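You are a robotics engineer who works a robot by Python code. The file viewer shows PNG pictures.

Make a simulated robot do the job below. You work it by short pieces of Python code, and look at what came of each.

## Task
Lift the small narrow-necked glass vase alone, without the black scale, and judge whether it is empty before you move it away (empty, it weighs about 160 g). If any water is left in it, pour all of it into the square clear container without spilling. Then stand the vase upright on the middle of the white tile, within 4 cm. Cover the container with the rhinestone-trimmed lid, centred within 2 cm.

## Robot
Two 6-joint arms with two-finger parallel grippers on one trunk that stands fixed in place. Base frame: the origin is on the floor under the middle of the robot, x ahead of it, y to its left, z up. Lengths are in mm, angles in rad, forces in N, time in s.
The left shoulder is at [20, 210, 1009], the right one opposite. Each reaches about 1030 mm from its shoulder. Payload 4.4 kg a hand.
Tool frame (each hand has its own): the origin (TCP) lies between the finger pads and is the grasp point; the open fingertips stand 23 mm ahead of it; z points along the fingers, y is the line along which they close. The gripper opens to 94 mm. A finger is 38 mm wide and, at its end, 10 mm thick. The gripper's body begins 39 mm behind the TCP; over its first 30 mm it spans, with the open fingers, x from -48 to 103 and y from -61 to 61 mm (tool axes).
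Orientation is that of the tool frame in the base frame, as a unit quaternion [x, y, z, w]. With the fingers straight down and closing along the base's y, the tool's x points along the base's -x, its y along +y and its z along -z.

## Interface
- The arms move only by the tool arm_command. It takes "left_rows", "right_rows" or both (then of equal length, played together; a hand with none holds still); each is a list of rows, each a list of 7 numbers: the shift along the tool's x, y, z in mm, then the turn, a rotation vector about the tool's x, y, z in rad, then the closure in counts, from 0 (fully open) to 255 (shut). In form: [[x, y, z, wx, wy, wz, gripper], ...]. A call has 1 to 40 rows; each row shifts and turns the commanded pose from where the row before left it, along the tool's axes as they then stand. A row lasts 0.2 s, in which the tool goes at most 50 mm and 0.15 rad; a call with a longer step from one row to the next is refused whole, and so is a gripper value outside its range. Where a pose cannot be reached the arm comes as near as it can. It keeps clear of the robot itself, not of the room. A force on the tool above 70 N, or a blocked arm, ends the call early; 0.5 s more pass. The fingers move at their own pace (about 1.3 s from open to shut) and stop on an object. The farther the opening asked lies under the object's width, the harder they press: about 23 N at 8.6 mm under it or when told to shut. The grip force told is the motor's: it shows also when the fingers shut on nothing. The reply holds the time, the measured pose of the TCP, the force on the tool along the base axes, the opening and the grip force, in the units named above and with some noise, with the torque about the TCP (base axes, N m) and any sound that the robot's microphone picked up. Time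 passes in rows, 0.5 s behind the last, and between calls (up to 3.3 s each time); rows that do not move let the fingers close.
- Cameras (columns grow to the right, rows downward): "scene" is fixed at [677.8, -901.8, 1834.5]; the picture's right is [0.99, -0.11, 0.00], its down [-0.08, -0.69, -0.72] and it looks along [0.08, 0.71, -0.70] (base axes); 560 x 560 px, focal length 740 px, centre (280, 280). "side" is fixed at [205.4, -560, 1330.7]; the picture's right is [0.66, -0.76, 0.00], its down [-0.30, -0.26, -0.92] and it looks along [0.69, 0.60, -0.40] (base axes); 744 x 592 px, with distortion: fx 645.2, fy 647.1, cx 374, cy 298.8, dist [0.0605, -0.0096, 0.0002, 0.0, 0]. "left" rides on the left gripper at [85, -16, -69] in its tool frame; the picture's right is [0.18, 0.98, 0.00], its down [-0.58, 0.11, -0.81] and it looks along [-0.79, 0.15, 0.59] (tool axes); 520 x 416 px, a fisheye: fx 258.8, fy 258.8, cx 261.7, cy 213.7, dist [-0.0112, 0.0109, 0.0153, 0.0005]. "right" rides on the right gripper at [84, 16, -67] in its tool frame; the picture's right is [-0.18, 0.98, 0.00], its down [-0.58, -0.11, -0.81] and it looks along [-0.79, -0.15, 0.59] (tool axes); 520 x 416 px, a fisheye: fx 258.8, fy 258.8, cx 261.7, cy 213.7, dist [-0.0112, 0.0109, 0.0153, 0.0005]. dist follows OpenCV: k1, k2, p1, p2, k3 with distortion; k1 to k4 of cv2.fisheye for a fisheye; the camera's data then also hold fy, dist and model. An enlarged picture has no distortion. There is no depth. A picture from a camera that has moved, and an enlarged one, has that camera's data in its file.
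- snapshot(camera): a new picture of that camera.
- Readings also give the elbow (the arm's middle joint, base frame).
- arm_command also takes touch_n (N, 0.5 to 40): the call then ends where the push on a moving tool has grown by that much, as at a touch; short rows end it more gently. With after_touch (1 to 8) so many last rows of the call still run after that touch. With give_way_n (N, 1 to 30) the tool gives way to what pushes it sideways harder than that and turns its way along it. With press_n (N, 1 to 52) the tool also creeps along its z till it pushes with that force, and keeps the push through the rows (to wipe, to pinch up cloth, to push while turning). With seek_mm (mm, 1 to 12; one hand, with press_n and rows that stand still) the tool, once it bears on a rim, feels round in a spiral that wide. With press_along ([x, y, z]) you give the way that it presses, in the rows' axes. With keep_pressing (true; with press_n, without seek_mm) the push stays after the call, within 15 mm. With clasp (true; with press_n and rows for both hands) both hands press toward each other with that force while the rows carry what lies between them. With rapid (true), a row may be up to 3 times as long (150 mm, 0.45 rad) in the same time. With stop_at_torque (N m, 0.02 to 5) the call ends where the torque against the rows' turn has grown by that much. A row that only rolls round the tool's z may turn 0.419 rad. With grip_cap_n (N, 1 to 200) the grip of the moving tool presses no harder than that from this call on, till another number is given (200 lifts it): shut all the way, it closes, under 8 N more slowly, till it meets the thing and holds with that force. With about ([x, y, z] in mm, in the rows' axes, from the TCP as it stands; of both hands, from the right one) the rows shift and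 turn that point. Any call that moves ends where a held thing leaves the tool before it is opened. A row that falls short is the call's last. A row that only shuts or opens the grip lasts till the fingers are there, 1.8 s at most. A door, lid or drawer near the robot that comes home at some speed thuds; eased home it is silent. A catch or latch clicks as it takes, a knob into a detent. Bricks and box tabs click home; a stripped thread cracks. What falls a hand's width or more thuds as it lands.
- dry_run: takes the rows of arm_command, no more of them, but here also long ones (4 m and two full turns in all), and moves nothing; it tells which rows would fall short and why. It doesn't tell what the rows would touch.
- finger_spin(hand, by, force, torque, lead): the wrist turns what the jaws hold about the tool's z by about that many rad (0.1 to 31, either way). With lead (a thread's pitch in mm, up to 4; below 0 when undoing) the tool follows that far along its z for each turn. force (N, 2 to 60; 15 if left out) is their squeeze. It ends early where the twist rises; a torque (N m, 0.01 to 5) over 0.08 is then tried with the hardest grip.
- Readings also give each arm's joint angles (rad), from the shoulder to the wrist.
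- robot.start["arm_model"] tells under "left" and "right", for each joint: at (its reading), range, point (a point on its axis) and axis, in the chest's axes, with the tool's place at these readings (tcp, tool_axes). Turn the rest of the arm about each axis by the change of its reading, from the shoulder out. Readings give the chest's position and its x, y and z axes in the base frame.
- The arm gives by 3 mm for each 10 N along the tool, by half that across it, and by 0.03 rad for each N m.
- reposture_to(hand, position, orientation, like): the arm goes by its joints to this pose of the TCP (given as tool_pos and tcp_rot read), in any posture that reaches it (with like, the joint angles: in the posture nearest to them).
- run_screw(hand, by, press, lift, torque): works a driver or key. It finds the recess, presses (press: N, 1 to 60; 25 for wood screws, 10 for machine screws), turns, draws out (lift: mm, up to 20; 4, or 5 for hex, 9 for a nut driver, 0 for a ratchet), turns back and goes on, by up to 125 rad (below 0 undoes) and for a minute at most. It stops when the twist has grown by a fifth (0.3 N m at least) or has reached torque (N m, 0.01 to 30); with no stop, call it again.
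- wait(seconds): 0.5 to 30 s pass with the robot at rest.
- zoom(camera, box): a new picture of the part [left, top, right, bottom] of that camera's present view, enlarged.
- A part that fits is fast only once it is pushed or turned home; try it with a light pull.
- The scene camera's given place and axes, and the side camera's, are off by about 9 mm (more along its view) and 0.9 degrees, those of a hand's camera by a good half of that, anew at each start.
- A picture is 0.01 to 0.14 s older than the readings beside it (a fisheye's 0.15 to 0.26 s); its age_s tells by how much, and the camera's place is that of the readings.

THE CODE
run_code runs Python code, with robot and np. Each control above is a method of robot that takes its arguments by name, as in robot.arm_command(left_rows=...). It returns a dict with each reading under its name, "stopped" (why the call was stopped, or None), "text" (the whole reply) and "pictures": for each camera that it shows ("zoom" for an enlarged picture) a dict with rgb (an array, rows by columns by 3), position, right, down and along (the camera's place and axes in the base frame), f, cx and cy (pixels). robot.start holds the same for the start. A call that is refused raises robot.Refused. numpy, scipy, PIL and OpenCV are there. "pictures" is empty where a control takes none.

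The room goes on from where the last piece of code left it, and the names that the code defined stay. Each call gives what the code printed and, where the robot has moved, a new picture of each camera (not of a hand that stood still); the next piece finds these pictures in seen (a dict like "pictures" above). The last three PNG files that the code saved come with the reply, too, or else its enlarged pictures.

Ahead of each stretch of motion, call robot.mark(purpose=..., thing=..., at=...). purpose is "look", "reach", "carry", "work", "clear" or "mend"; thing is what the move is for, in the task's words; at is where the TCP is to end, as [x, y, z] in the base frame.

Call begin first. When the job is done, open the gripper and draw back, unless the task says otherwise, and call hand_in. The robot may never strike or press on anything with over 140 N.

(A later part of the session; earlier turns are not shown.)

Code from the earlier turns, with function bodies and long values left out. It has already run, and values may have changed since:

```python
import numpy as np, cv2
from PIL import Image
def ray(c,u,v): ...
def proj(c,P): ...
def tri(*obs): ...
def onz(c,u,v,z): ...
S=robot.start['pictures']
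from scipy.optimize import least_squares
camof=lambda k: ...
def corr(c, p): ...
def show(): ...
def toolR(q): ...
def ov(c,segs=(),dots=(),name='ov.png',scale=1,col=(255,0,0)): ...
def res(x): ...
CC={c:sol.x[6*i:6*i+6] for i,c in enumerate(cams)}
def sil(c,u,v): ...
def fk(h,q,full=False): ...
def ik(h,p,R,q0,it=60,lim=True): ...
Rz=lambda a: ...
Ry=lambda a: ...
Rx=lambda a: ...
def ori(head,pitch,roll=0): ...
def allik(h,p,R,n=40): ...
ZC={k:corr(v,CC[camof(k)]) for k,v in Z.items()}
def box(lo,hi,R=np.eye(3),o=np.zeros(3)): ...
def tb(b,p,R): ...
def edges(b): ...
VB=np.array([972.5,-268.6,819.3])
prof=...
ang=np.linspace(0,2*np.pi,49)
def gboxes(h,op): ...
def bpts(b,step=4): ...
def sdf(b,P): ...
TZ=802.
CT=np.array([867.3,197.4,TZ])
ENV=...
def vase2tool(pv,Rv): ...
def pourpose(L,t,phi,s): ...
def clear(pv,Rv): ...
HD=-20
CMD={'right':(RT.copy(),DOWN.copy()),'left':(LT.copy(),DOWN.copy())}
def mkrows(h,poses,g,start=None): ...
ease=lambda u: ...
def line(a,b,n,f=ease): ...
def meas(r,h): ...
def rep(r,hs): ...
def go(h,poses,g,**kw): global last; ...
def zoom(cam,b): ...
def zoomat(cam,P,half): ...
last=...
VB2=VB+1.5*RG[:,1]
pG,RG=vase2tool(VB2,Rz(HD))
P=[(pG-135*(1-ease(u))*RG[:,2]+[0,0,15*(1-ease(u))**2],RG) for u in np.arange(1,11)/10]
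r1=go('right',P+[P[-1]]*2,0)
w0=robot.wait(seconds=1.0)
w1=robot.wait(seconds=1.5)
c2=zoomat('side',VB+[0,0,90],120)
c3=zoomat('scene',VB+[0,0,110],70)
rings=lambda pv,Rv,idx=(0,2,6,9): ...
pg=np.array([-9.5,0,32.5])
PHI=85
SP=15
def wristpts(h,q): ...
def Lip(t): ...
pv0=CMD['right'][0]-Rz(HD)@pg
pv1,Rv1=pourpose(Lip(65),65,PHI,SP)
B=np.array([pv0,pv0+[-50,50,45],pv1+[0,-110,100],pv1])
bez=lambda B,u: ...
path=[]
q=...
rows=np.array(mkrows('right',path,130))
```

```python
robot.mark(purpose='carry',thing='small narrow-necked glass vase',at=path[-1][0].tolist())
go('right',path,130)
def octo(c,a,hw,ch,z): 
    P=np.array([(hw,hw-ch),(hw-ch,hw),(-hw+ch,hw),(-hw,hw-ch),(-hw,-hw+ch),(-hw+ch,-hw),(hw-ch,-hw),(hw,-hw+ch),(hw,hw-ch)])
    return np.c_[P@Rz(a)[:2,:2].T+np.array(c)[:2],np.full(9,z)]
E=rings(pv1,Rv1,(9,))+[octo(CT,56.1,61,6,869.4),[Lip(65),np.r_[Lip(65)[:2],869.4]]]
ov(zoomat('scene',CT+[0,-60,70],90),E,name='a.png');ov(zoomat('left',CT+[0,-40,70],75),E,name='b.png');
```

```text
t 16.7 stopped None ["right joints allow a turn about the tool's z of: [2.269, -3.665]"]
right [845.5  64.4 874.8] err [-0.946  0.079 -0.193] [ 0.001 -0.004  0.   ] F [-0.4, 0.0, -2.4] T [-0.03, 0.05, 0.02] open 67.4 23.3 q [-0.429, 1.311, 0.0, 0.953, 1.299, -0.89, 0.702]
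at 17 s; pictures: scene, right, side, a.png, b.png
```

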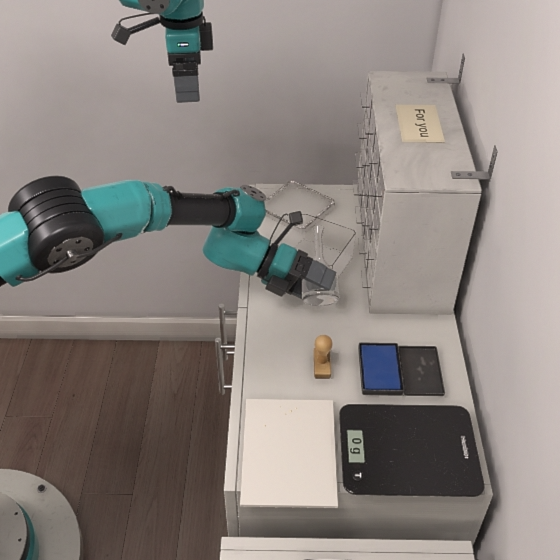

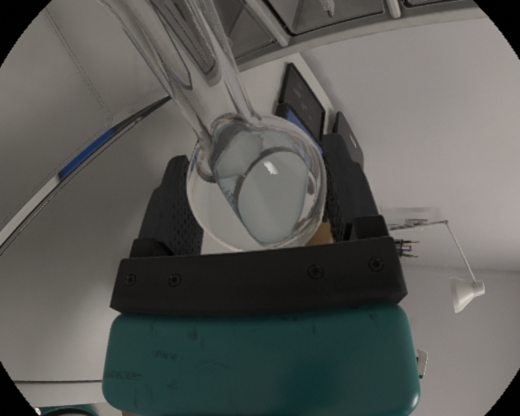

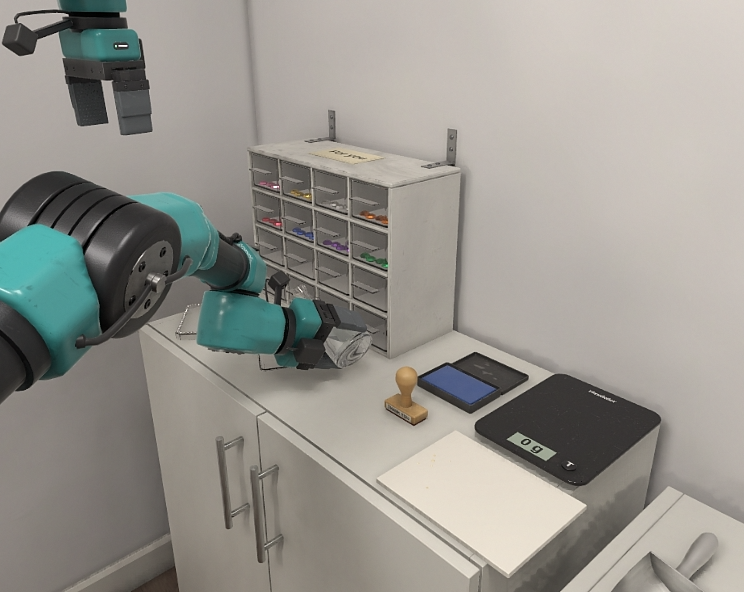

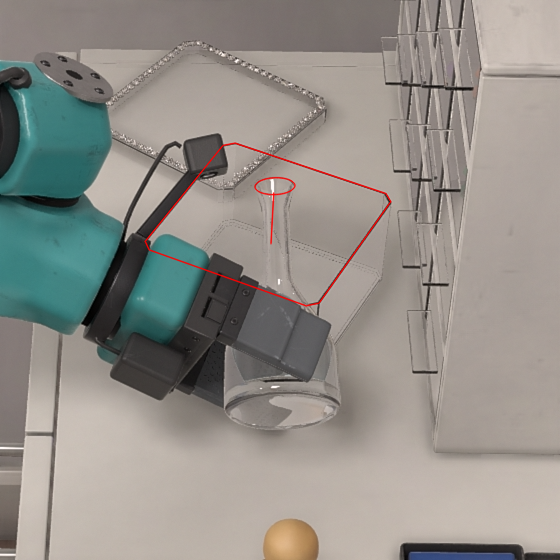

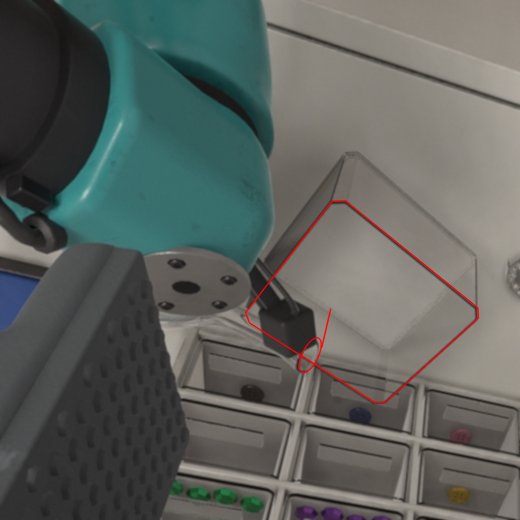

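```python
ts=np.r_[67,70,73,76,78,79.5,np.linspace(80.3,101,34)]
for t in list(ts[::4])+[110,120,130,140,150]: print(round(t),clear(*pourpose(Lip(t),t,PHI,SP)))
path=[vase2tool(*pourpose(Lip(t),t,PHI,SP)) for t in ts]
assert min(clear(*pourpose(Lip(t),t,PHI,SP))[0][0] for t in ts)>8
robot.mark(purpose='work',thing='water from the vase into the square clear container',at=path[-1][0].tolist())
go('right',path,130)
zoomat('scene',CT+[0,-50,70],80);zoomat('left',CT+[0,-30,50],65);zoomat('side',CT+[0,-50,70],110);
```

```text
67 [(16.4, 'cont', 'vase'), (20.6, 'table', 'tipm'), (24.1, 'table', 'finm')]
78 [(13.0, 'cont', 'vase'), (28.2, 'table', 'tipm'), (30.6, 'table', 'finm')]
82 [(13.0, 'cont', 'vase'), (32.9, 'cont', 'wrist'), (33.2, 'table', 'tipm')]
84 [(13.9, 'cont', 'vase'), (33.1, 'cont', 'wrist'), (34.2, 'cont', 'strut')]
87 [(14.5, 'cont', 'vase'), (32.7, 'cont', 'strut'), (33.3, 'cont', 'wrist')]
89 [(13.1, 'cont', 'vase'), (31.0, 'cont', 'strut'), (33.5, 'cont', 'wrist')]
92 [(12.5, 'cont', 'vase'), (30.2, 'cont', 'strut'), (33.7, 'cont', 'wrist')]
94 [(12.3, 'cont', 'vase'), (29.7, 'cont', 'strut'), (33.9, 'cont', 'wrist')]
97 [(12.1, 'cont', 'vase'), (29.3, 'cont', 'strut'), (34.2, 'cont', 'wrist')]
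99 [(11.8, 'cont', 'vase'), (28.8, 'cont', 'strut'), (34.5, 'cont', 'wrist')]
110 [(11.7, 'cont', 'vase'), (27.2, 'cont', 'strut'), (33.9, 'cont', 'cam')]
120 [(11.8, 'cont', 'vase'), (25.4, 'cont', 'strut'), (28.3, 'cont', 'cam')]
130 [(11.8, 'cont', 'vase'), (21.8, 'cont', 'strut'), (22.3, 'cont', 'cam')]
140 [(12.8, 'cont', 'vase'), (16.9, 'cont', 'cam'), (18.5, 'cont', 'strut')]
150 [(11.5, 'cont', 'cam'), (13.9, 'cont', 'vase'), (15.1, 'cont', 'strut')]
t 25.2 stopped None ["right joints allow a turn about the tool's z of: [2.793, -3.142]"]
right [847.3  70.4 920. ] err [0.348 0.289 1.878] [ 0.003 -0.002  0.004] F [0.4, -0.6, -2.7] T [-0.02, 0.05, 0.01] open 67.4 23.3 q [-0.48, 1.358, 0.0, 0.853, 1.21, -1.147, 0.143]
at 26 s; pictures: scene, right, side, 056_zoom.png, 058_zoom.png, 060_zoom.png
```

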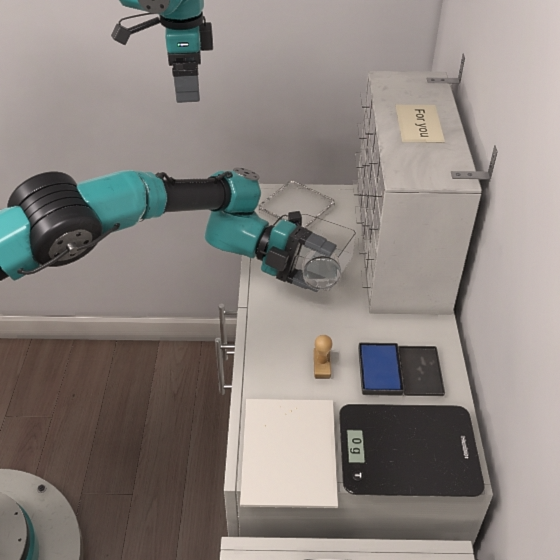

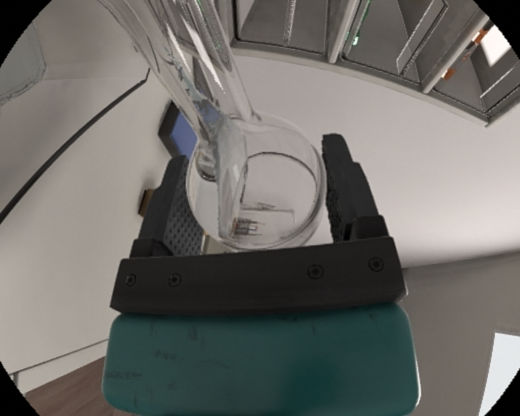

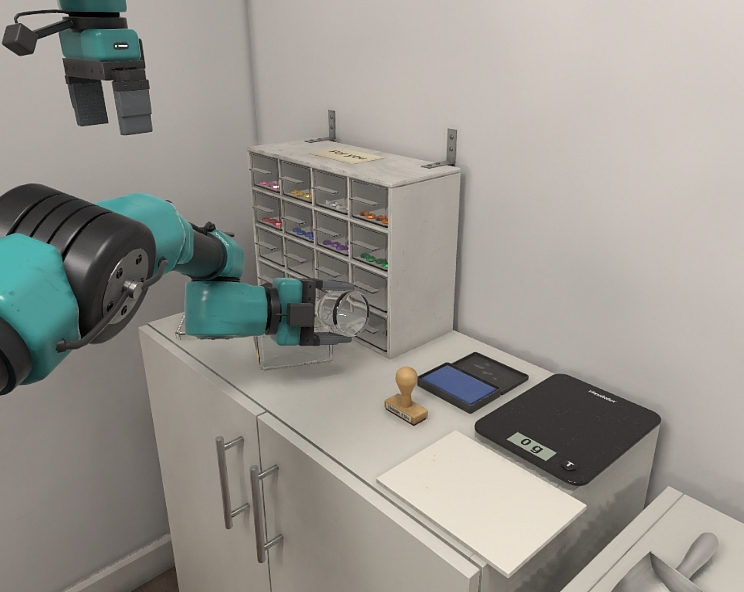

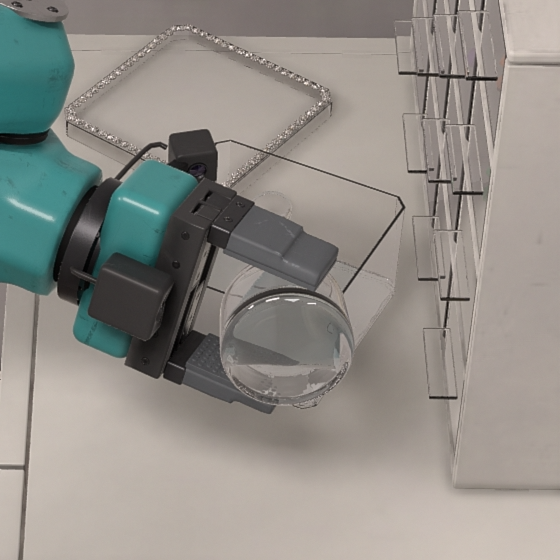

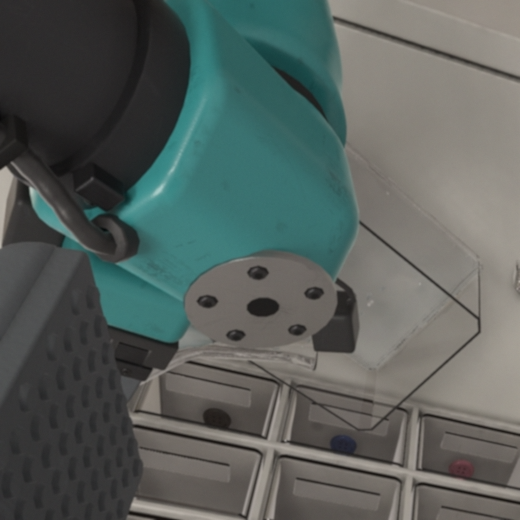

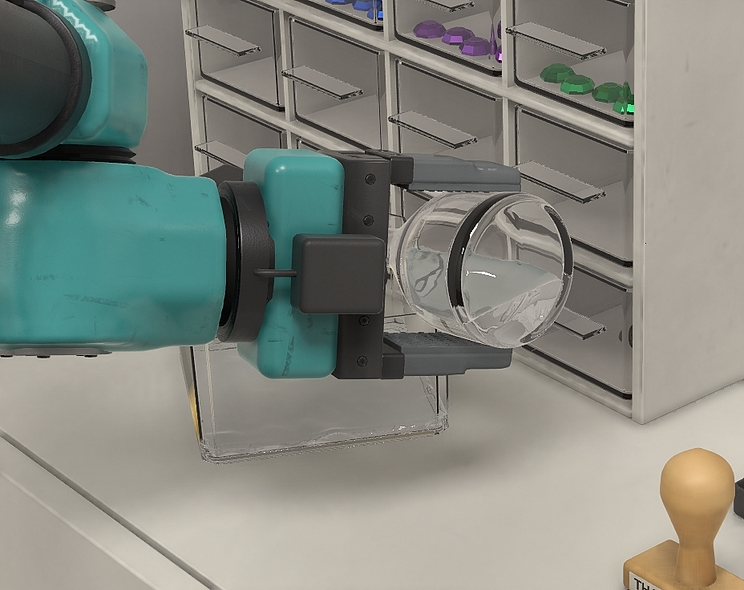

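```python
u=np.arange(1,37)/36
ts=101+44*(0.45*u+0.55*ease(u))
path=[vase2tool(*pourpose(Lip(t),t,PHI,SP)) for t in ts]
robot.mark(purpose='work',thing='water from the vase into the square clear container',at=path[-1][0].tolist())
go('right',path,130)
w2=robot.wait(seconds=3.0);rep(w2,['right'])
zoomat('scene',CT+[0,-40,110],80);zoomat('left',CT+[0,-30,70],65);zoomat('side',CT+[0,-40,105],115);
```

```text
t 33.6 stopped None ["right joints allow a turn about the tool's z of: [3.491, -2.269]"]
right [852.  135.9 986.4] err [-0.508  2.289 -1.357] [ 0.003 -0.004 -0.002] F [0.8, -0.2, -1.4] T [0.01, -0.02, 0.0] open 67.3 23.0 q [-0.567, 1.478, 0.0, 0.613, 0.977, -1.292, -0.586]
t 36.6 stopped None []
right [852.  135.7 986.5] err [-0.508  2.089 -1.257] [ 0.002 -0.003 -0.001] F [0.2, 1.2, -0.8] T [-0.01, 0.04, -0.02] open 67.3 23.3 q [-0.567, 1.477, 0.0, 0.613, 0.977, -1.292, -0.586]
at 37 s; pictures: scene, right, side, 065_zoom.png, 067_zoom.png, 069_zoom.png
```

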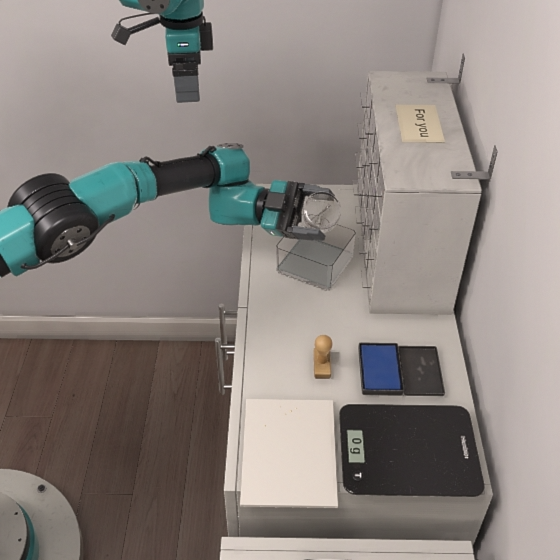

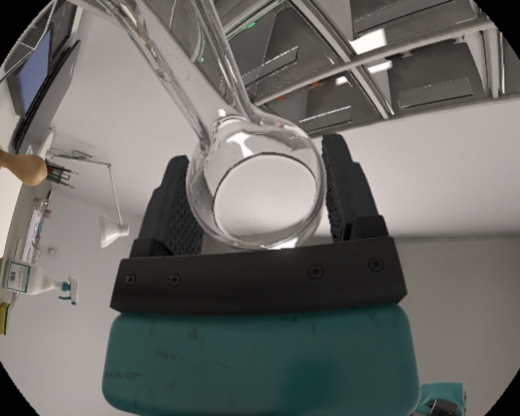

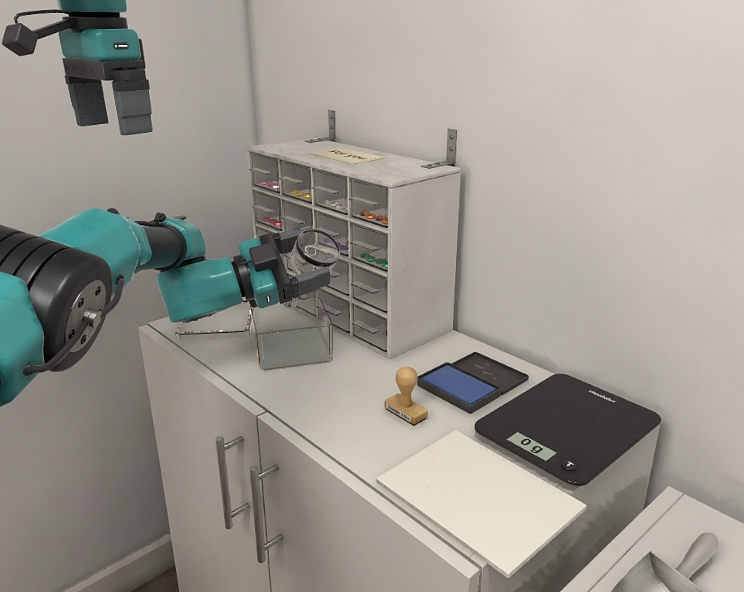

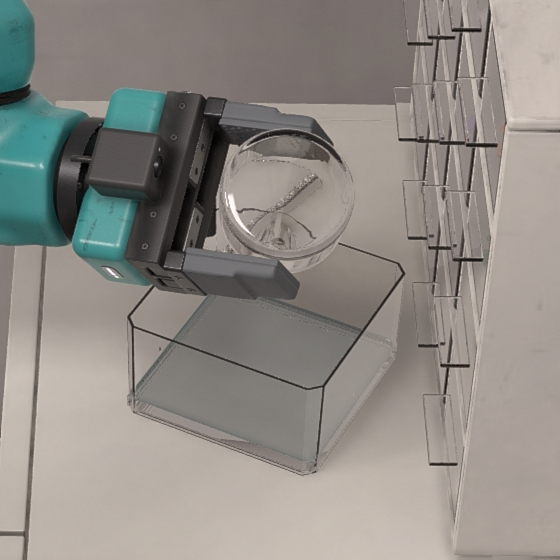

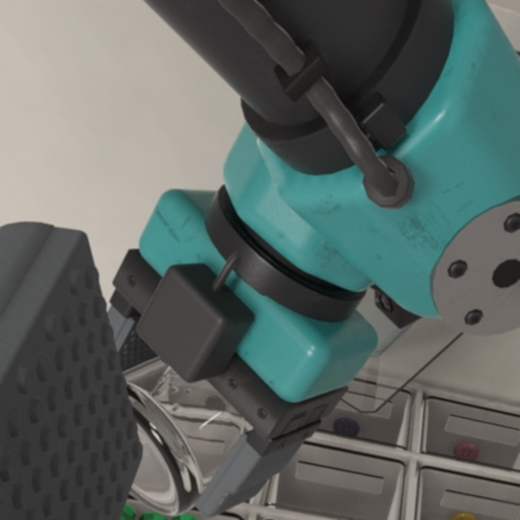

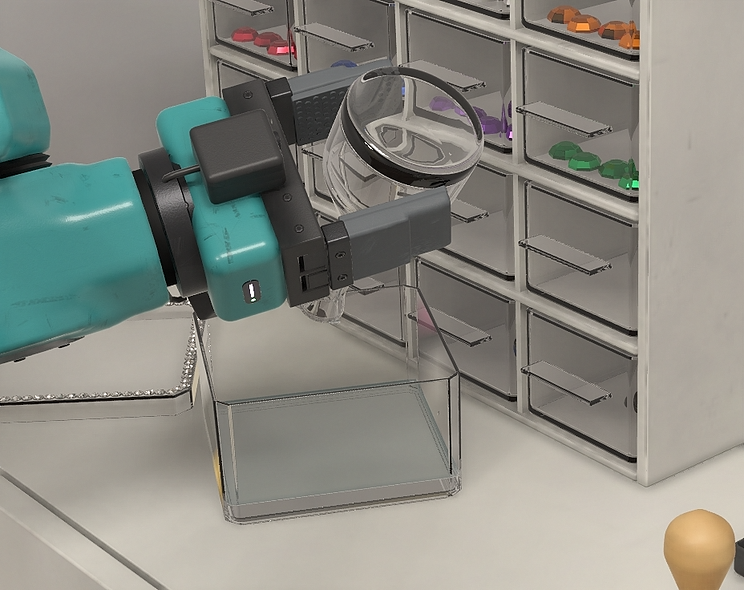

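```python
from scipy.interpolate import CubicSpline,PchipInterpolator
TILE=np.array([763.6,-243.3,806.4])
K=[(0,pourpose(Lip(145),145,PHI,SP)[0],145,SP),
   (.27,pourpose(CT+[-3,-22,68+62],92,PHI,SP)[0],92,SP),
   (.52,np.array([815,-75,935.]),35,3),
   (.76,np.array([770,-222,878.]),3,-13),
   (1,TILE+[0,0,7],0,-15)]
us=[k[0] for k in K]
fp=CubicSpline(us,[k[1] for k in K],bc_type='clamped');ft=PchipInterpolator([-.1]+us+[1.1],[K[0][2:]]+[k[2:] for k in K]+[K[-1][2:]])
path=[];q=np.array(last['right_joint angles'])
for u in np.arange(1,35)/34:
    pv=fp(u);t,s=ft(u);Rv=Rz(PHI-90)@Rx(-t)@Rz(s)
    path.append(vase2tool(pv,Rv));q,e=ik('right',*path[-1],q);W=wristpts('right',q)
    print(pv,round(float(t)),(pv+Rv@[0,11.5,150]-CT).round(),q,clear(pv,Rv)[0],min((round(float(sdf(b,W).min())),k) for k,b in ENV.items()))
rows=np.array(mkrows('right',path,130));print(np.linalg.norm(rows[:,:3],axis=1).max(),np.linalg.norm(rows[:,3:6],axis=1).max())
print(robot.dry_run(right_rows=rows.tolist())['text'])
zoom('right',[130,40,370,280]);
```

```text
[ 859.804  110.535 1011.398] 144 [-4. -7. 82.] [-0.565  1.472  0.     0.62   0.987 -1.288 -0.573] (13.3, 'cont', 'vase') (47, 'cont')
[ 859.643  105.77  1007.082] 141 [-3. -5. 82.] [-0.562  1.467  0.     0.626  1.011 -1.284 -0.528] (13.6, 'cont', 'vase') (48, 'cont')
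[ 859.322   98.44  1000.612] 136 [-3. -2. 83.] [-0.556  1.456  0.     0.639  1.045 -1.276 -0.459] (14.8, 'cont', 'vase') (49, 'cont')
[858.8    89.045 992.582] 130 [-2. -0. 86.] [-0.548  1.44   0.     0.662  1.088 -1.263 -0.368] (17.7, 'cont', 'vase') (52, 'cont')
[858.035  78.084 983.585] 123 [-2.  1. 91.] [-0.537  1.416  0.     0.695  1.133 -1.243 -0.262] (22.7, 'cont', 'vase') (56, 'cont')
[856.985  66.056 974.214] 115 [-2. -0. 99.] [-0.525  1.387  0.     0.739  1.177 -1.215 -0.144] (29.9, 'cont', 'vase') (61, 'cont')
[855.608  53.463 965.061] 107 [ -2.  -4. 108.] [-0.51   1.353  0.     0.79   1.216 -1.18  -0.022] (38.9, 'cont', 'vase') (70, 'cont')
[853.862  40.804 956.719] 100 [ -4. -11. 118.] [-0.494  1.317  0.     0.846  1.247 -1.138  0.1  ] (44.6, 'cab', 'vase') (80, 'cont')
[851.705  28.578 949.782] 93 [ -6. -20. 128.] [-0.478  1.28   0.     0.903  1.268 -1.095  0.214] (46.2, 'cab', 'vase') (92, 'cont')
[849.1    17.204 944.75 ] 87 [ -8. -30. 140.] [-0.463  1.244  0.     0.96   1.279 -1.051  0.327] (48.2, 'cab', 'vase') (105, 'cont')
[846.044   6.538 941.488] 80 [-11. -42. 155.] [-0.449  1.206  0.     1.018  1.278 -1.006  0.456] (52.2, 'cab', 'vase') (116, 'table')
[842.551  -3.802 939.591] 73 [-15. -55. 172.] [-0.435  1.168  0.     1.077  1.264 -0.963  0.599] (54.1, 'stamp', 'vase') (121, 'table')
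[838.632 -14.202 938.653] 65 [-19. -71. 189.] [-0.422  1.132  0.     1.136  1.24  -0.925  0.754] (48.9, 'stamp', 'vase') (126, 'table')
[834.299 -25.043 938.268] 58 [-23. -90. 206.] [-0.408  1.097  0.     1.193  1.206 -0.893  0.915] (44.3, 'stamp', 'vase') (131, 'table')
[829.566 -36.71  938.031] 51 [ -29. -111.  221.] [-0.394  1.063  0.     1.249  1.166 -0.869  1.077] (40.4, 'stamp', 'vase') (134, 'table')
[824.445 -49.586 937.536] 44 [ -34. -134.  235.] [-0.379  1.032  0.     1.304  1.124 -0.852  1.236] (37.7, 'stamp', 'vase') (136, 'table')
[818.947 -64.055 936.376] 39 [ -40. -159.  245.] [-0.362  1.003  0.     1.357  1.079 -0.842  1.385] (37.5, 'stamp', 'vase') (137, 'table')
[813.086 -80.495 934.148] 33 [ -47. -186.  251.] [-0.343  0.976  0.     1.409  1.033 -0.836  1.522] (37.7, 'stamp', 'tipm') (136, 'table')
[806.932 -98.886 930.627] 28 [ -53. -215.  255.] [-0.321  0.952  0.     1.46   0.986 -0.836  1.661] (37.5, 'stamp', 'vase') (134, 'table')
[ 800.645 -118.57   925.874] 23 [ -60. -247.  257.] [-0.296  0.93   0.     1.508  0.942 -0.842  1.8  ] (35.9, 'stamp', 'vase') (131, 'table')
[ 794.391 -138.831  919.974] 18 [ -67. -279.  257.] [-0.269  0.912  0.     1.551  0.904 -0.849  1.93 ] (35.0, 'stamp', 'vase') (126, 'table')
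[ 788.338 -158.954  913.015] 14 [ -74. -310.  254.] [-0.241  0.898  0.     1.587  0.872 -0.855  2.048] (39.0, 'stamp', 'tipm') (121, 'table')
[ 782.654 -178.224  905.082] 10 [ -80. -340.  249.] [-0.212  0.887  0.     1.618  0.844 -0.859  2.15 ] (49.0, 'stamp', 'tipm') (115, 'table')
[ 777.507 -195.924  896.261] 6 [ -85. -366.  242.] [-0.185  0.881  0.     1.643  0.819 -0.862  2.235] (62.4, 'stamp', 'tipm') (109, 'table')
[ 773.065 -211.34   886.639] 4 [ -90. -387.  233.] [-0.16   0.879  0.     1.663  0.793 -0.865  2.302] (76.1, 'stamp', 'tipm') (101, 'table')
[ 769.494 -223.756  876.302] 3 [ -94. -403.  224.] [-0.138  0.883  0.     1.68   0.763 -0.872  2.349] (68.1, 'tile', 'vase') (92, 'table')
[ 766.881 -232.783  865.437] 2 [ -96. -413.  213.] [-0.12   0.892  0.     1.692  0.736 -0.88   2.386] (57.6, 'tile', 'vase') (82, 'table')
[ 765.105 -238.839  854.48 ] 2 [ -98. -421.  202.] [-0.107  0.905  0.     1.698  0.714 -0.89   2.418] (47.0, 'tile', 'vase') (72, 'table')
[ 764.017 -242.471  843.906] 1 [ -99. -426.  192.] [-0.096  0.919  0.     1.7    0.697 -0.899  2.445] (36.7, 'tile', 'vase') (63, 'table')
[ 763.464 -244.221  834.19 ] 1 [-100. -429.  182.] [-0.089  0.934  0.     1.7    0.684 -0.908  2.466] (27.2, 'tile', 'vase') (54, 'table')
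[ 763.297 -244.635  825.807] 0 [-100. -430.  174.] [-0.084  0.948  0.     1.697  0.676 -0.915  2.483] (19.0, 'tile', 'vase') (46, 'table')
[ 763.365 -244.256  819.231] 0 [-100. -430.  167.] [-0.082  0.96   0.     1.694  0.671 -0.921  2.495] (12.6, 'tile', 'vase') (40, 'table')
[ 763.516 -243.63   814.937] 0 [-100. -430.  163.] [-0.08   0.968  0.     1.692  0.668 -0.925  2.502] (8.4, 'tile', 'vase') (36, 'table')
[ 763.6 -243.3  813.4] 0 [-100. -430.  161.] [-0.08   0.971  0.     1.691  0.667 -0.926  2.504] (6.9, 'tile', 'vase') (34, 'table')
23.92367011480349 0.13423050209114795
every row is in reach
at 37 s; pictures: scene, side, 072_zoom.png
```

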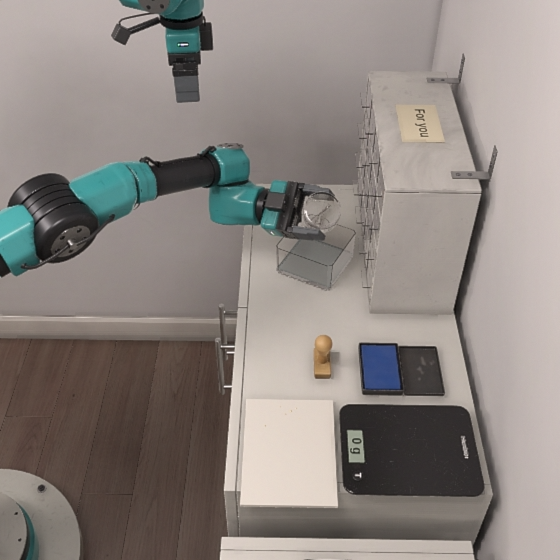

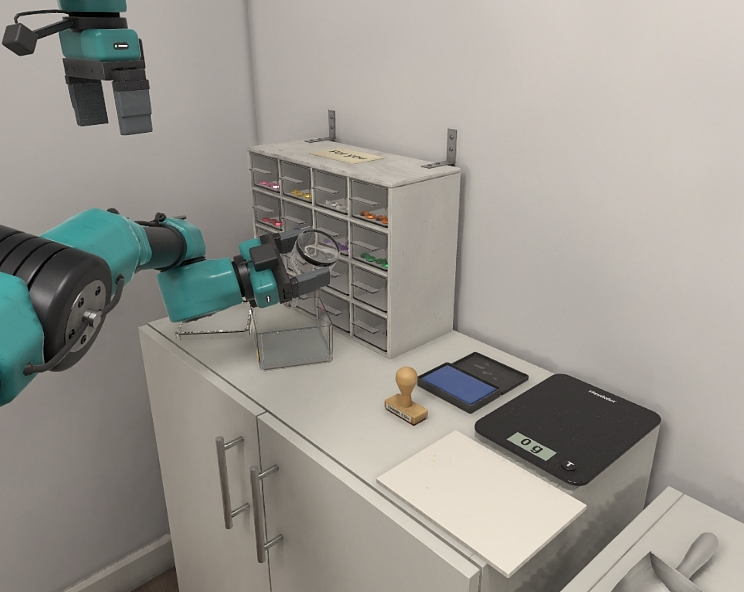

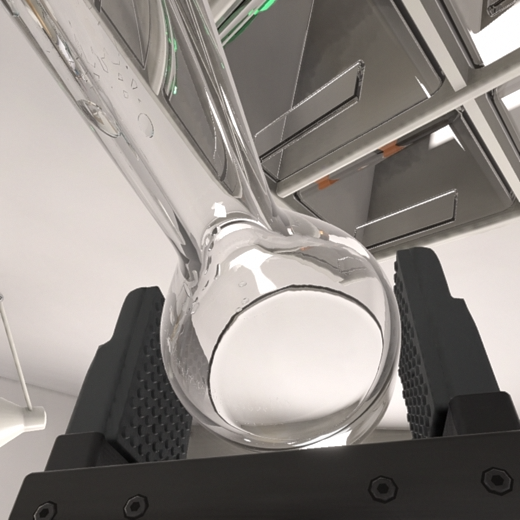

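```python
pT,RTl=vase2tool(TILE,Rz(HD))
robot.mark(purpose='carry',thing='small narrow-necked glass vase',at=pT.tolist())
r=go('right',path,130)
if not r['stopped']:
    r=go('right',line(CMD['right'],(pT-[0,0,2],RTl),6,lambda u:u),130,touch_n=3)
zoomat('scene',TILE+[0,0,50],80);zoomat('side',TILE+[0,0,60],130);zoom('right',[130,40,370,280]);
```

```text
t 43.6 stopped None ["right joints allow a turn about the tool's z of: [0.524, -5.411]"]
right [ 753.5 -239.2  847.2] err [-1.173  0.851  1.3  ] [-0.     0.     0.005] F [0.1, -1.1, -0.8] T [-0.01, 0.02, -0.03] open 67.3 23.3 q [-0.08, 0.969, 0.0, 1.693, 0.665, -0.923, 2.503]
t 45.3 stopped stopped in row 6 (right hand): the force on the tool changed by as much as was asked; the commanded pose now lies on the row's line, as far along as the tool got ["right joints allow a turn about the tool's z of: [0.349, -5.411]", "stopped in row 6 (right hand): the force on the tool changed by as much as was asked; the commanded pose now lies on the row's line, as far along as the tool got"]
right [ 755.3 -241.7  840.8] err [0. 0. 0.] [0. 0. 0.] F [-0.5, -0.1, -0.5] T [0.01, -0.05, -0.01] open 67.3 23.0 q [-0.077, 0.979, 0.0, 1.689, 0.656, -0.929, 2.512]
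at 45 s; pictures: scene, right, side, 077_zoom.png, 079_zoom.png, 080_zoom.png
```

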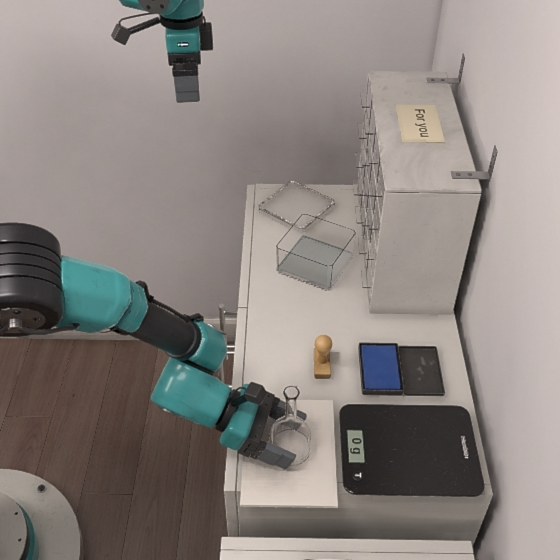

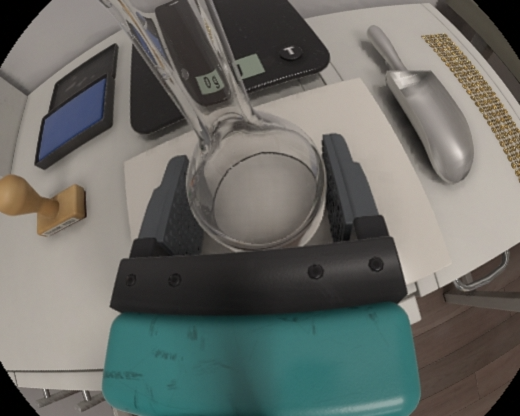

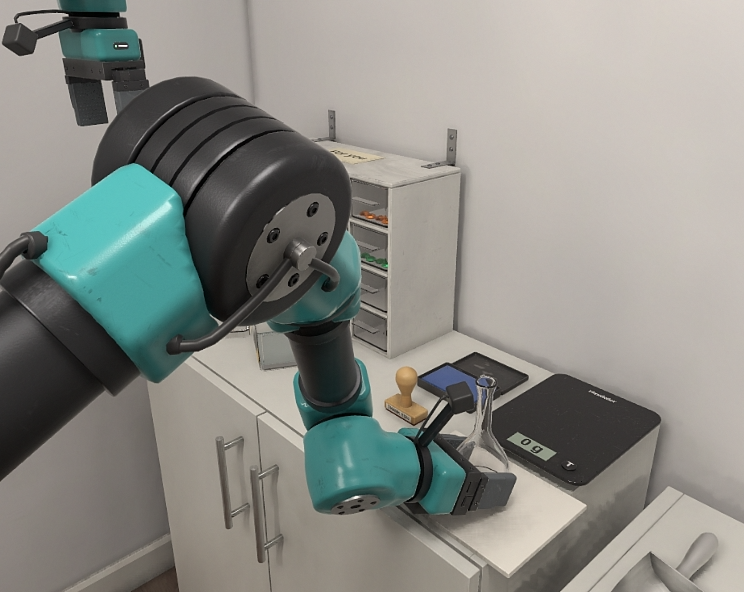

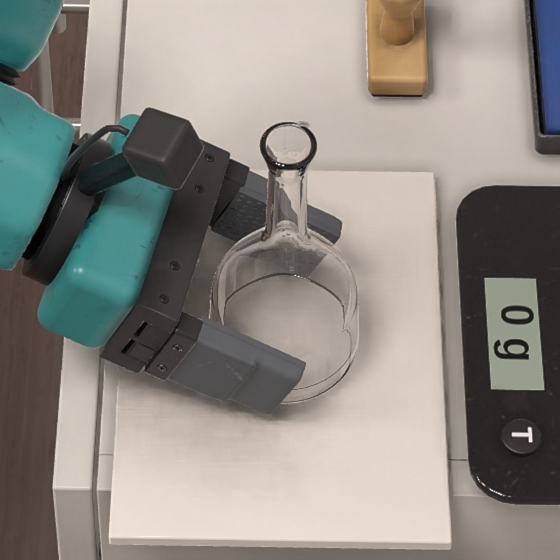

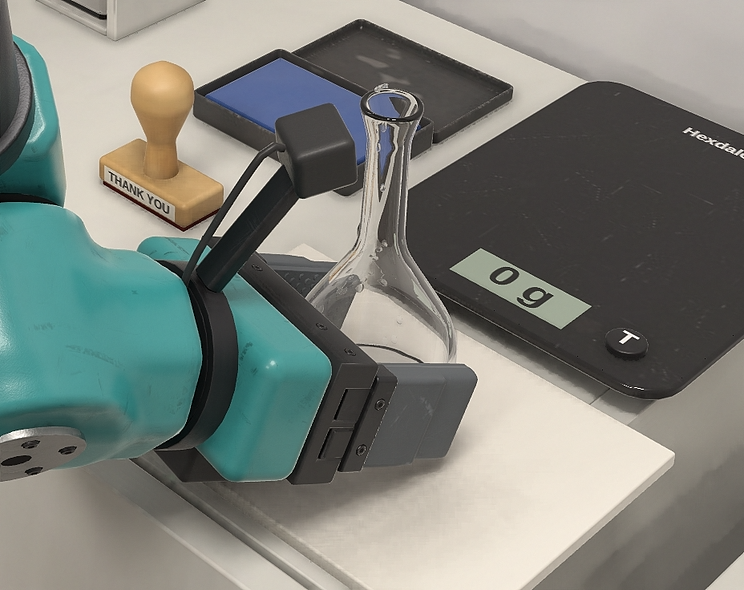

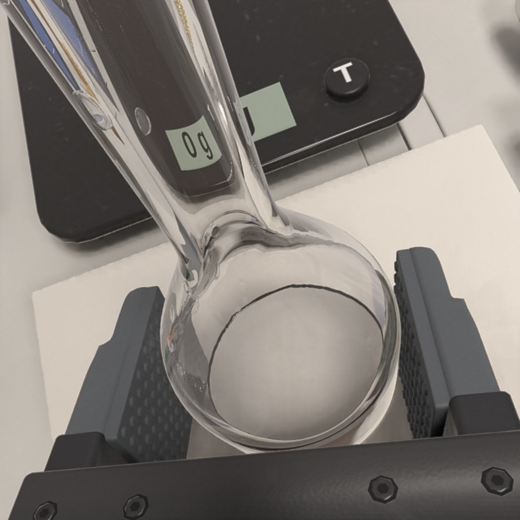

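```python
LD=np.array([851.7,385.7,TZ])
ZC['cL']=zoomat('scene',LD+[0,0,6],44);ZC['cC']=zoomat('scene',CT+[0,0,40],46)
a=ov(ZC['cL'],name='a.png',scale=2);b=ov(ZC['cC'],name='b.png',scale=2)
im=ZC['sl']['rgb']
Image.fromarray(np.hstack([cv2.resize(im[280:430,60:210],None,fx=4,fy=4,interpolation=cv2.INTER_CUBIC),cv2.resize(im[280:430,500:680],None,fx=4,fy=4,interpolation=cv2.INTER_CUBIC)])).save('c.png')
```

```text
at 45 s; pictures: a.png, b.png, c.png
```

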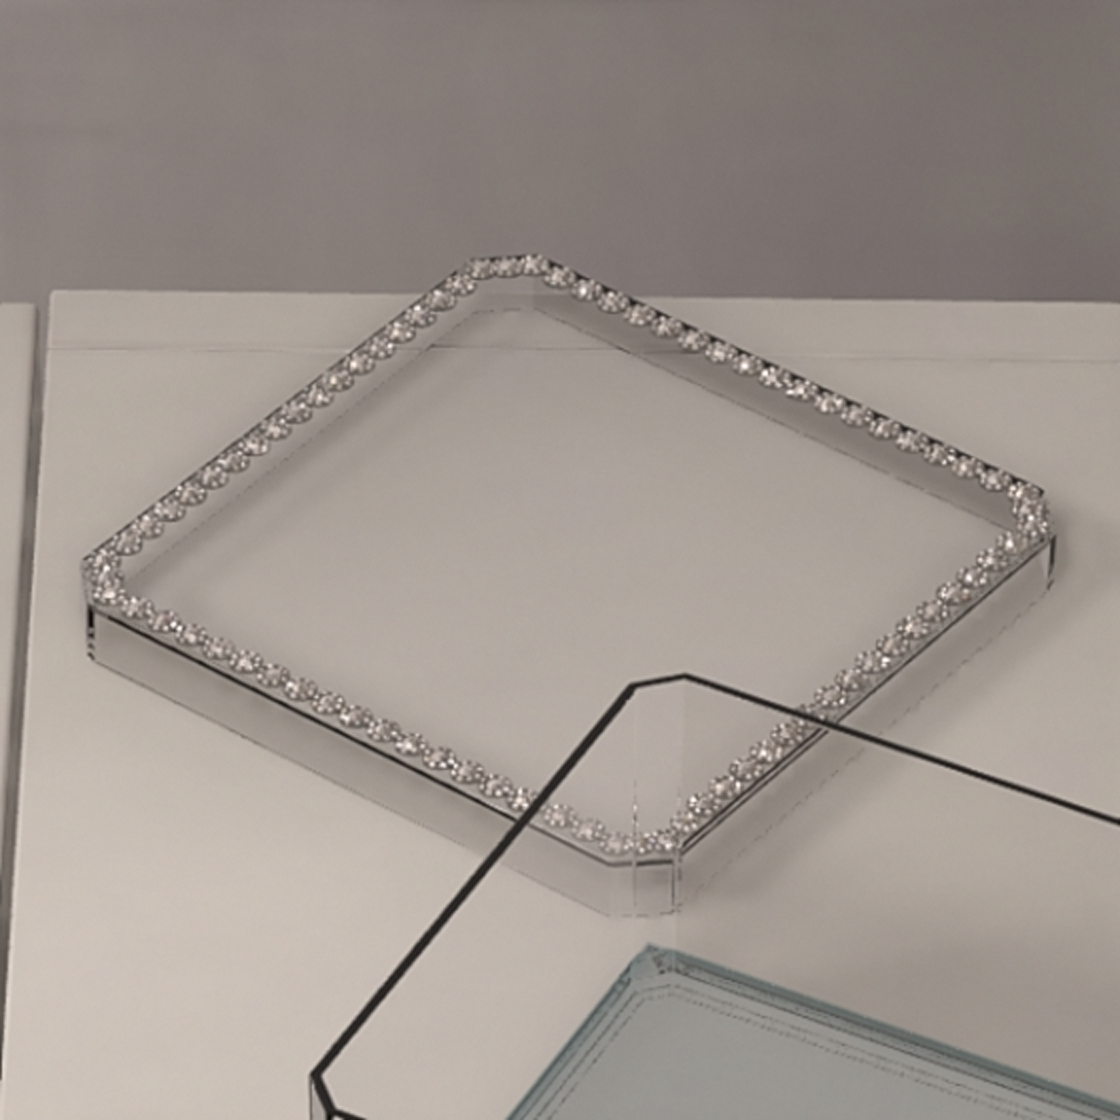

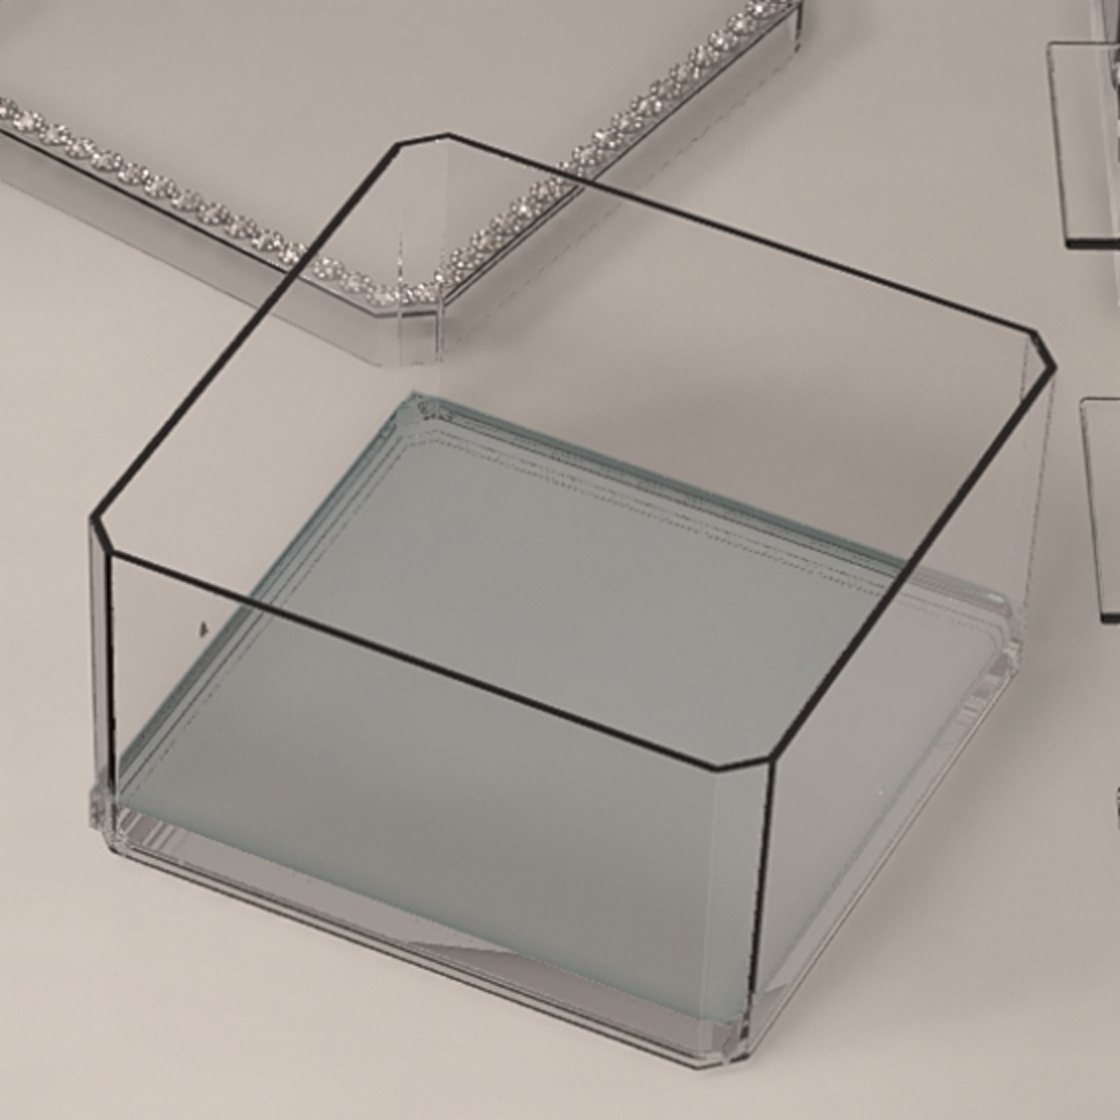

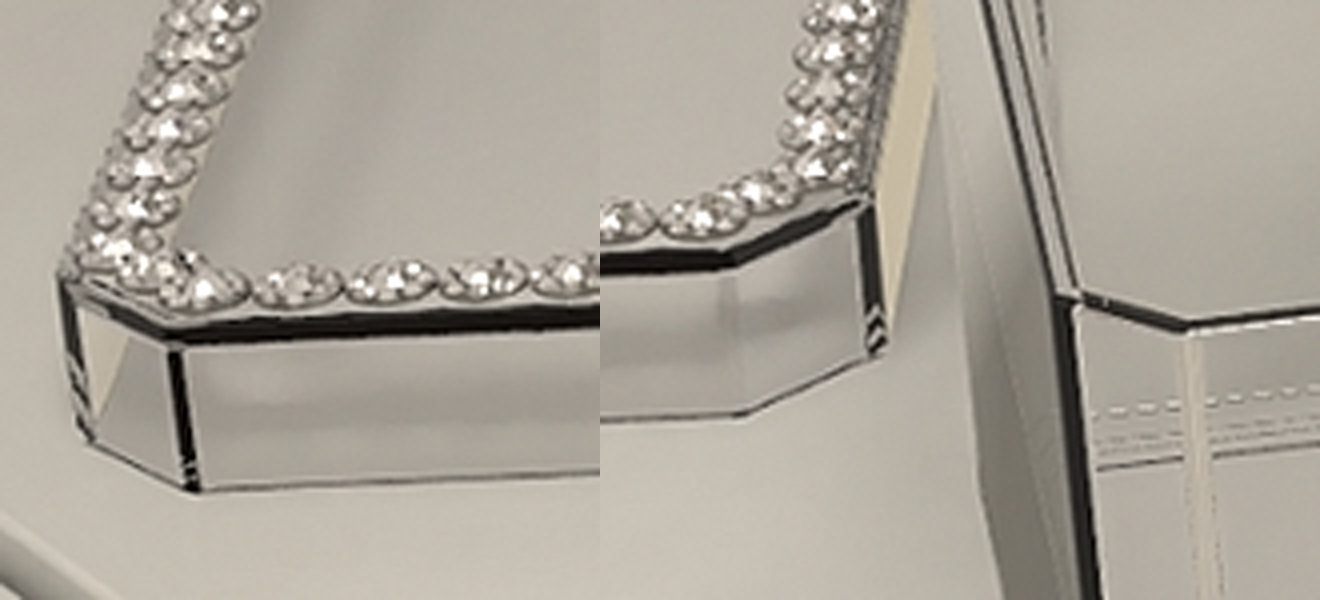

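```python
def fitoct(obs,x0,free):
    # x: cx,cy,ang,hw,ch,ztop,zbot ; obs: (cam,u,v,top?)
    x0=np.array(x0,float)
    def f(y):
        x=x0.copy();x[free]=y;r=[]
        for c,u,v,top in obs:
            d=proj(c,octo(x[:2],x[2],x[3],x[4],x[5] if top else x[6])[:8])-[u,v];r+=list(d[np.linalg.norm(d,axis=1).argmin()])
        return r
    s=least_squares(f,x0[free]);x0[free]=s.x;return x0,np.abs(s.fun).max()
oL=[(ZC['cL'],u/2,v/2,1) for u,v in[(82,560),(90,604),(609,860),(680,851),(1055,534),(1043,490),(540,253),(472,258)]]+[(ZC['cL'],u/2,v/2,0) for u,v in[(91,659),(608,914),(676,911),(1051,588)]]
oL2=[(ZC['sl'],u,v,1) for u,v in[(74,347.5),(102,360),(533,342.5),(568,328.5)]]+[(ZC['sl'],u,v,0) for u,v in[(82,390),(108,403),(536.5,383.7),(571,368)]]
oC=[(ZC['cC'],u/2,v/2,1) for u,v in[(89,518),(106,554),(717,772),(776,762),(1057,367),(1035,329),(449,132),(395,143)]]+[(ZC['cC'],u/2,v/2,0) for u,v in[(695,1070),(749,1060),(110,852)]]
oC2=[(ZC['sl'],u,v,1) for u,v in[(613,353),(647,363),(571,169),(596,156)]]+[(ZC['sc'],u,v,1) for u,v in[(663,297),(676,290),(623,188),(609,185)]]
XL,e=fitoct(oL+oL2,[851.7,385.7,46.2,64,7,813,802],list(range(7)));print(XL,e)
XC,e=fitoct(oC+oC2,[867.3,197.4,56.1,61,6,869.4,802],list(range(7)));print(XC,e)
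def orid(head,pitch,roll=0): return ori(head,pitch,180+roll)
def best(h,tip,R):
    p=tip-23*R[:,2];w=p-177*R[:,2];sh=np.array([20,209.6*(1 if h=='left' else -1),1009]);return round(float(np.linalg.norm(w-sh)))
q=np.array([0,1.3,0,0.035,0,0,0]);
for j4 in(0.035,.1,.2,.3):
  for j5 in (0,1.5):
    q[3]=j4;q[4]=j5;P=fk('right',q,True)[2];print(j4,j5,np.linalg.norm(P[5]-P[1]))
for pit in(20,30,40,50,60):
    print(pit,'right',best('right',np.r_[XL[:2],808]-64*Rz(46.2)[:,0],ori(46.2,pit)),best('right',np.r_[XL[:2],890]-64*Rz(46.2)[:,0],ori(46.2,pit)),best('right',np.r_[XC[:2],865]-64*Rz(56.1)[:,0],ori(56.1,pit)),
      'left',best('left',np.r_[XL[:2],808]+70*Rz(46.2)[:,0],ori(-43.8,pit)),best('left',np.r_[XC[:2],865]+70*Rz(56.1)[:,0],ori(-33.9,pit)))
```

```text
[851.888 386.412  46.23   64.734   8.544 812.248 799.792] 1.9241046032605027
[866.98  196.632  55.893  61.491   6.843 870.114 803.559] 2.942280208159332
0.035 0 842.248668252035
0.035 1.5 840.8686626350261
0.1 0 844.0017577470842
0.1 1.5 840.0714799507682
0.2 0 844.9930089915606
0.2 1.5 837.1367969688858
0.3 0 843.9147151131887
0.3 1.5 832.1386738790856
20 right 788 779 737 left 837 749
30 right 798 792 746 left 837 757
40 right 814 811 760 left 842 770
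50 right 836 836 780 left 850 788
60 right 863 864 803 left 861 810
at 45 s; pictures: none, as the robot has not moved
```

```python
cS=corr(S['scene'],CC['scene'])
print('wall foot',onz(cS,20,339,0),onz(cS,200,340,0))
XL,e=fitoct(oL,[851.7,385.7,46.2,64,7,814,802],list(range(6)));print(XL,e)
XC,e=fitoct(oC,[867.3,197.4,56.1,61,6,869.4,802],list(range(6)));print(XC,e)
SH={'left':np.array([20,209.6,1009]),'right':np.array([20,-209.6,1009])}
HW=64.7
def hands(c,a,gapR=0,gapL=0,thR=42,thL=30,shift=15,opR=10,zR=8.3,zL=2.0):
    # c: lid centre at its lower edge, a: its yaw. right: pad edge of lower finger; left: outer face of shut fingers
    A=Rz(a);RR=ori(0,thR,-90);RL=ori(-90,thL)
    s=-1 if RR[2,1]>0 else 1
    pR=np.array([-HW-gapR,shift,zR])-RR@[0,s*opR/2,23]
    pL=np.array([HW+10+gapL,shift-5,zL])-RL@[-19,0,23]
    return {'right':(c+A@pR,A@RR),'left':(c+A@pL,A@RL)}
L0=np.array([851.5,385.5,802]);C1=np.array([867.2,197.3,858.5])
for kw in(dict(),dict(shift=25),dict(shift=25,thL=25,thR=45)):
    print(kw)
    for c,a,g in((L0,46.2,6),(C1,55.9,0)):
        H=hands(c,a,g,g,**kw)
        for h in H:
            print(' ',h,H[h][0],round(np.linalg.norm(H[h][0]-177*H[h][1][:,2]-SH[h])),allik(h,*H[h],n=25))
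```

```text
wall foot [ -1.064 789.135  -0.   ] [588.694 725.928   0.   ]
[851.494 383.692  46.253  64.565   8.605 814.44  802.   ] 1.418200408866653
[867.308 198.282  55.866  61.578   6.87  868.538 802.   ] 2.0258160426421767
{}
  right [782.224 334.932 829.406] 810 [array([-0.62 ,  1.476,  0.   ,  0.894, -0.461,  0.17 ,  1.712])]
  left [892.619 457.879 831.954] 845 [array([ 0.496,  1.311,  0.   ,  0.626, -2.233, -0.951, -1.856])]
  right [810.799 140.751 885.906] 757 [array([-0.389,  1.198,  0.   ,  1.036,  0.447,  0.391,  0.532]), array([-0.265,  1.164,  0.   ,  1.338, -2.005, -0.253,  2.857])]
  left [892.172 270.604 888.454] 760 [array([0.141, 1.066, 0.   , 0.94 , 0.915, 0.503, 1.566]), array([ 0.193,  1.026,  0.   ,  1.341, -1.524, -0.431, -2.387])]
{'shift': 25}
  right [775.007 341.853 829.406] 808 [array([-0.625,  1.467,  0.   ,  0.946, -0.616,  0.136,  1.873])]
  left [885.401 464.8   831.954] 841 [array([0.392, 1.419, 0.   , 0.109, 0.714, 1.161, 1.708]), array([ 0.506,  1.282,  0.   ,  0.684, -2.215, -0.94 , -1.892])]
  right [802.518 146.357 885.906] 751 [array([-0.4  ,  1.187,  0.   ,  1.066,  0.457,  0.369,  0.528]), array([-0.284,  1.153,  0.   ,  1.377, -1.902, -0.233,  2.767])]
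  left [883.891 276.21  888.454] 753 [array([0.151, 1.047, 0.   , 0.975, 0.944, 0.502, 1.528]), array([ 0.199,  1.008,  0.   ,  1.376, -1.493, -0.436, -2.426])]
{'shift': 25, 'thL': 25, 'thR': 45}
  right [775.712 342.589 830.099] 815 [array([-0.638,  1.49 ,  0.   ,  0.842, -0.4  ,  0.263,  1.664])]
  left [883.671 466.459 830.94 ] 840 [array([0.414, 1.395, 0.   , 0.179, 0.832, 1.136, 1.616]), array([ 0.513,  1.281,  0.   ,  0.73 , -2.089, -0.953, -2.001])]
  right [803.089 147.201 886.599] 757 [array([-0.412,  1.192,  0.   ,  1.06 ,  0.325,  0.396,  0.661])]
  left [881.907 277.554 887.44 ] 747 [array([0.183, 1.05 , 0.   , 0.985, 1.15 , 0.533, 1.324]), array([ 0.199,  1.012,  0.   ,  1.399, -1.327, -0.511, -2.586])]
at 45 s; pictures: none, as the robot has not moved
```

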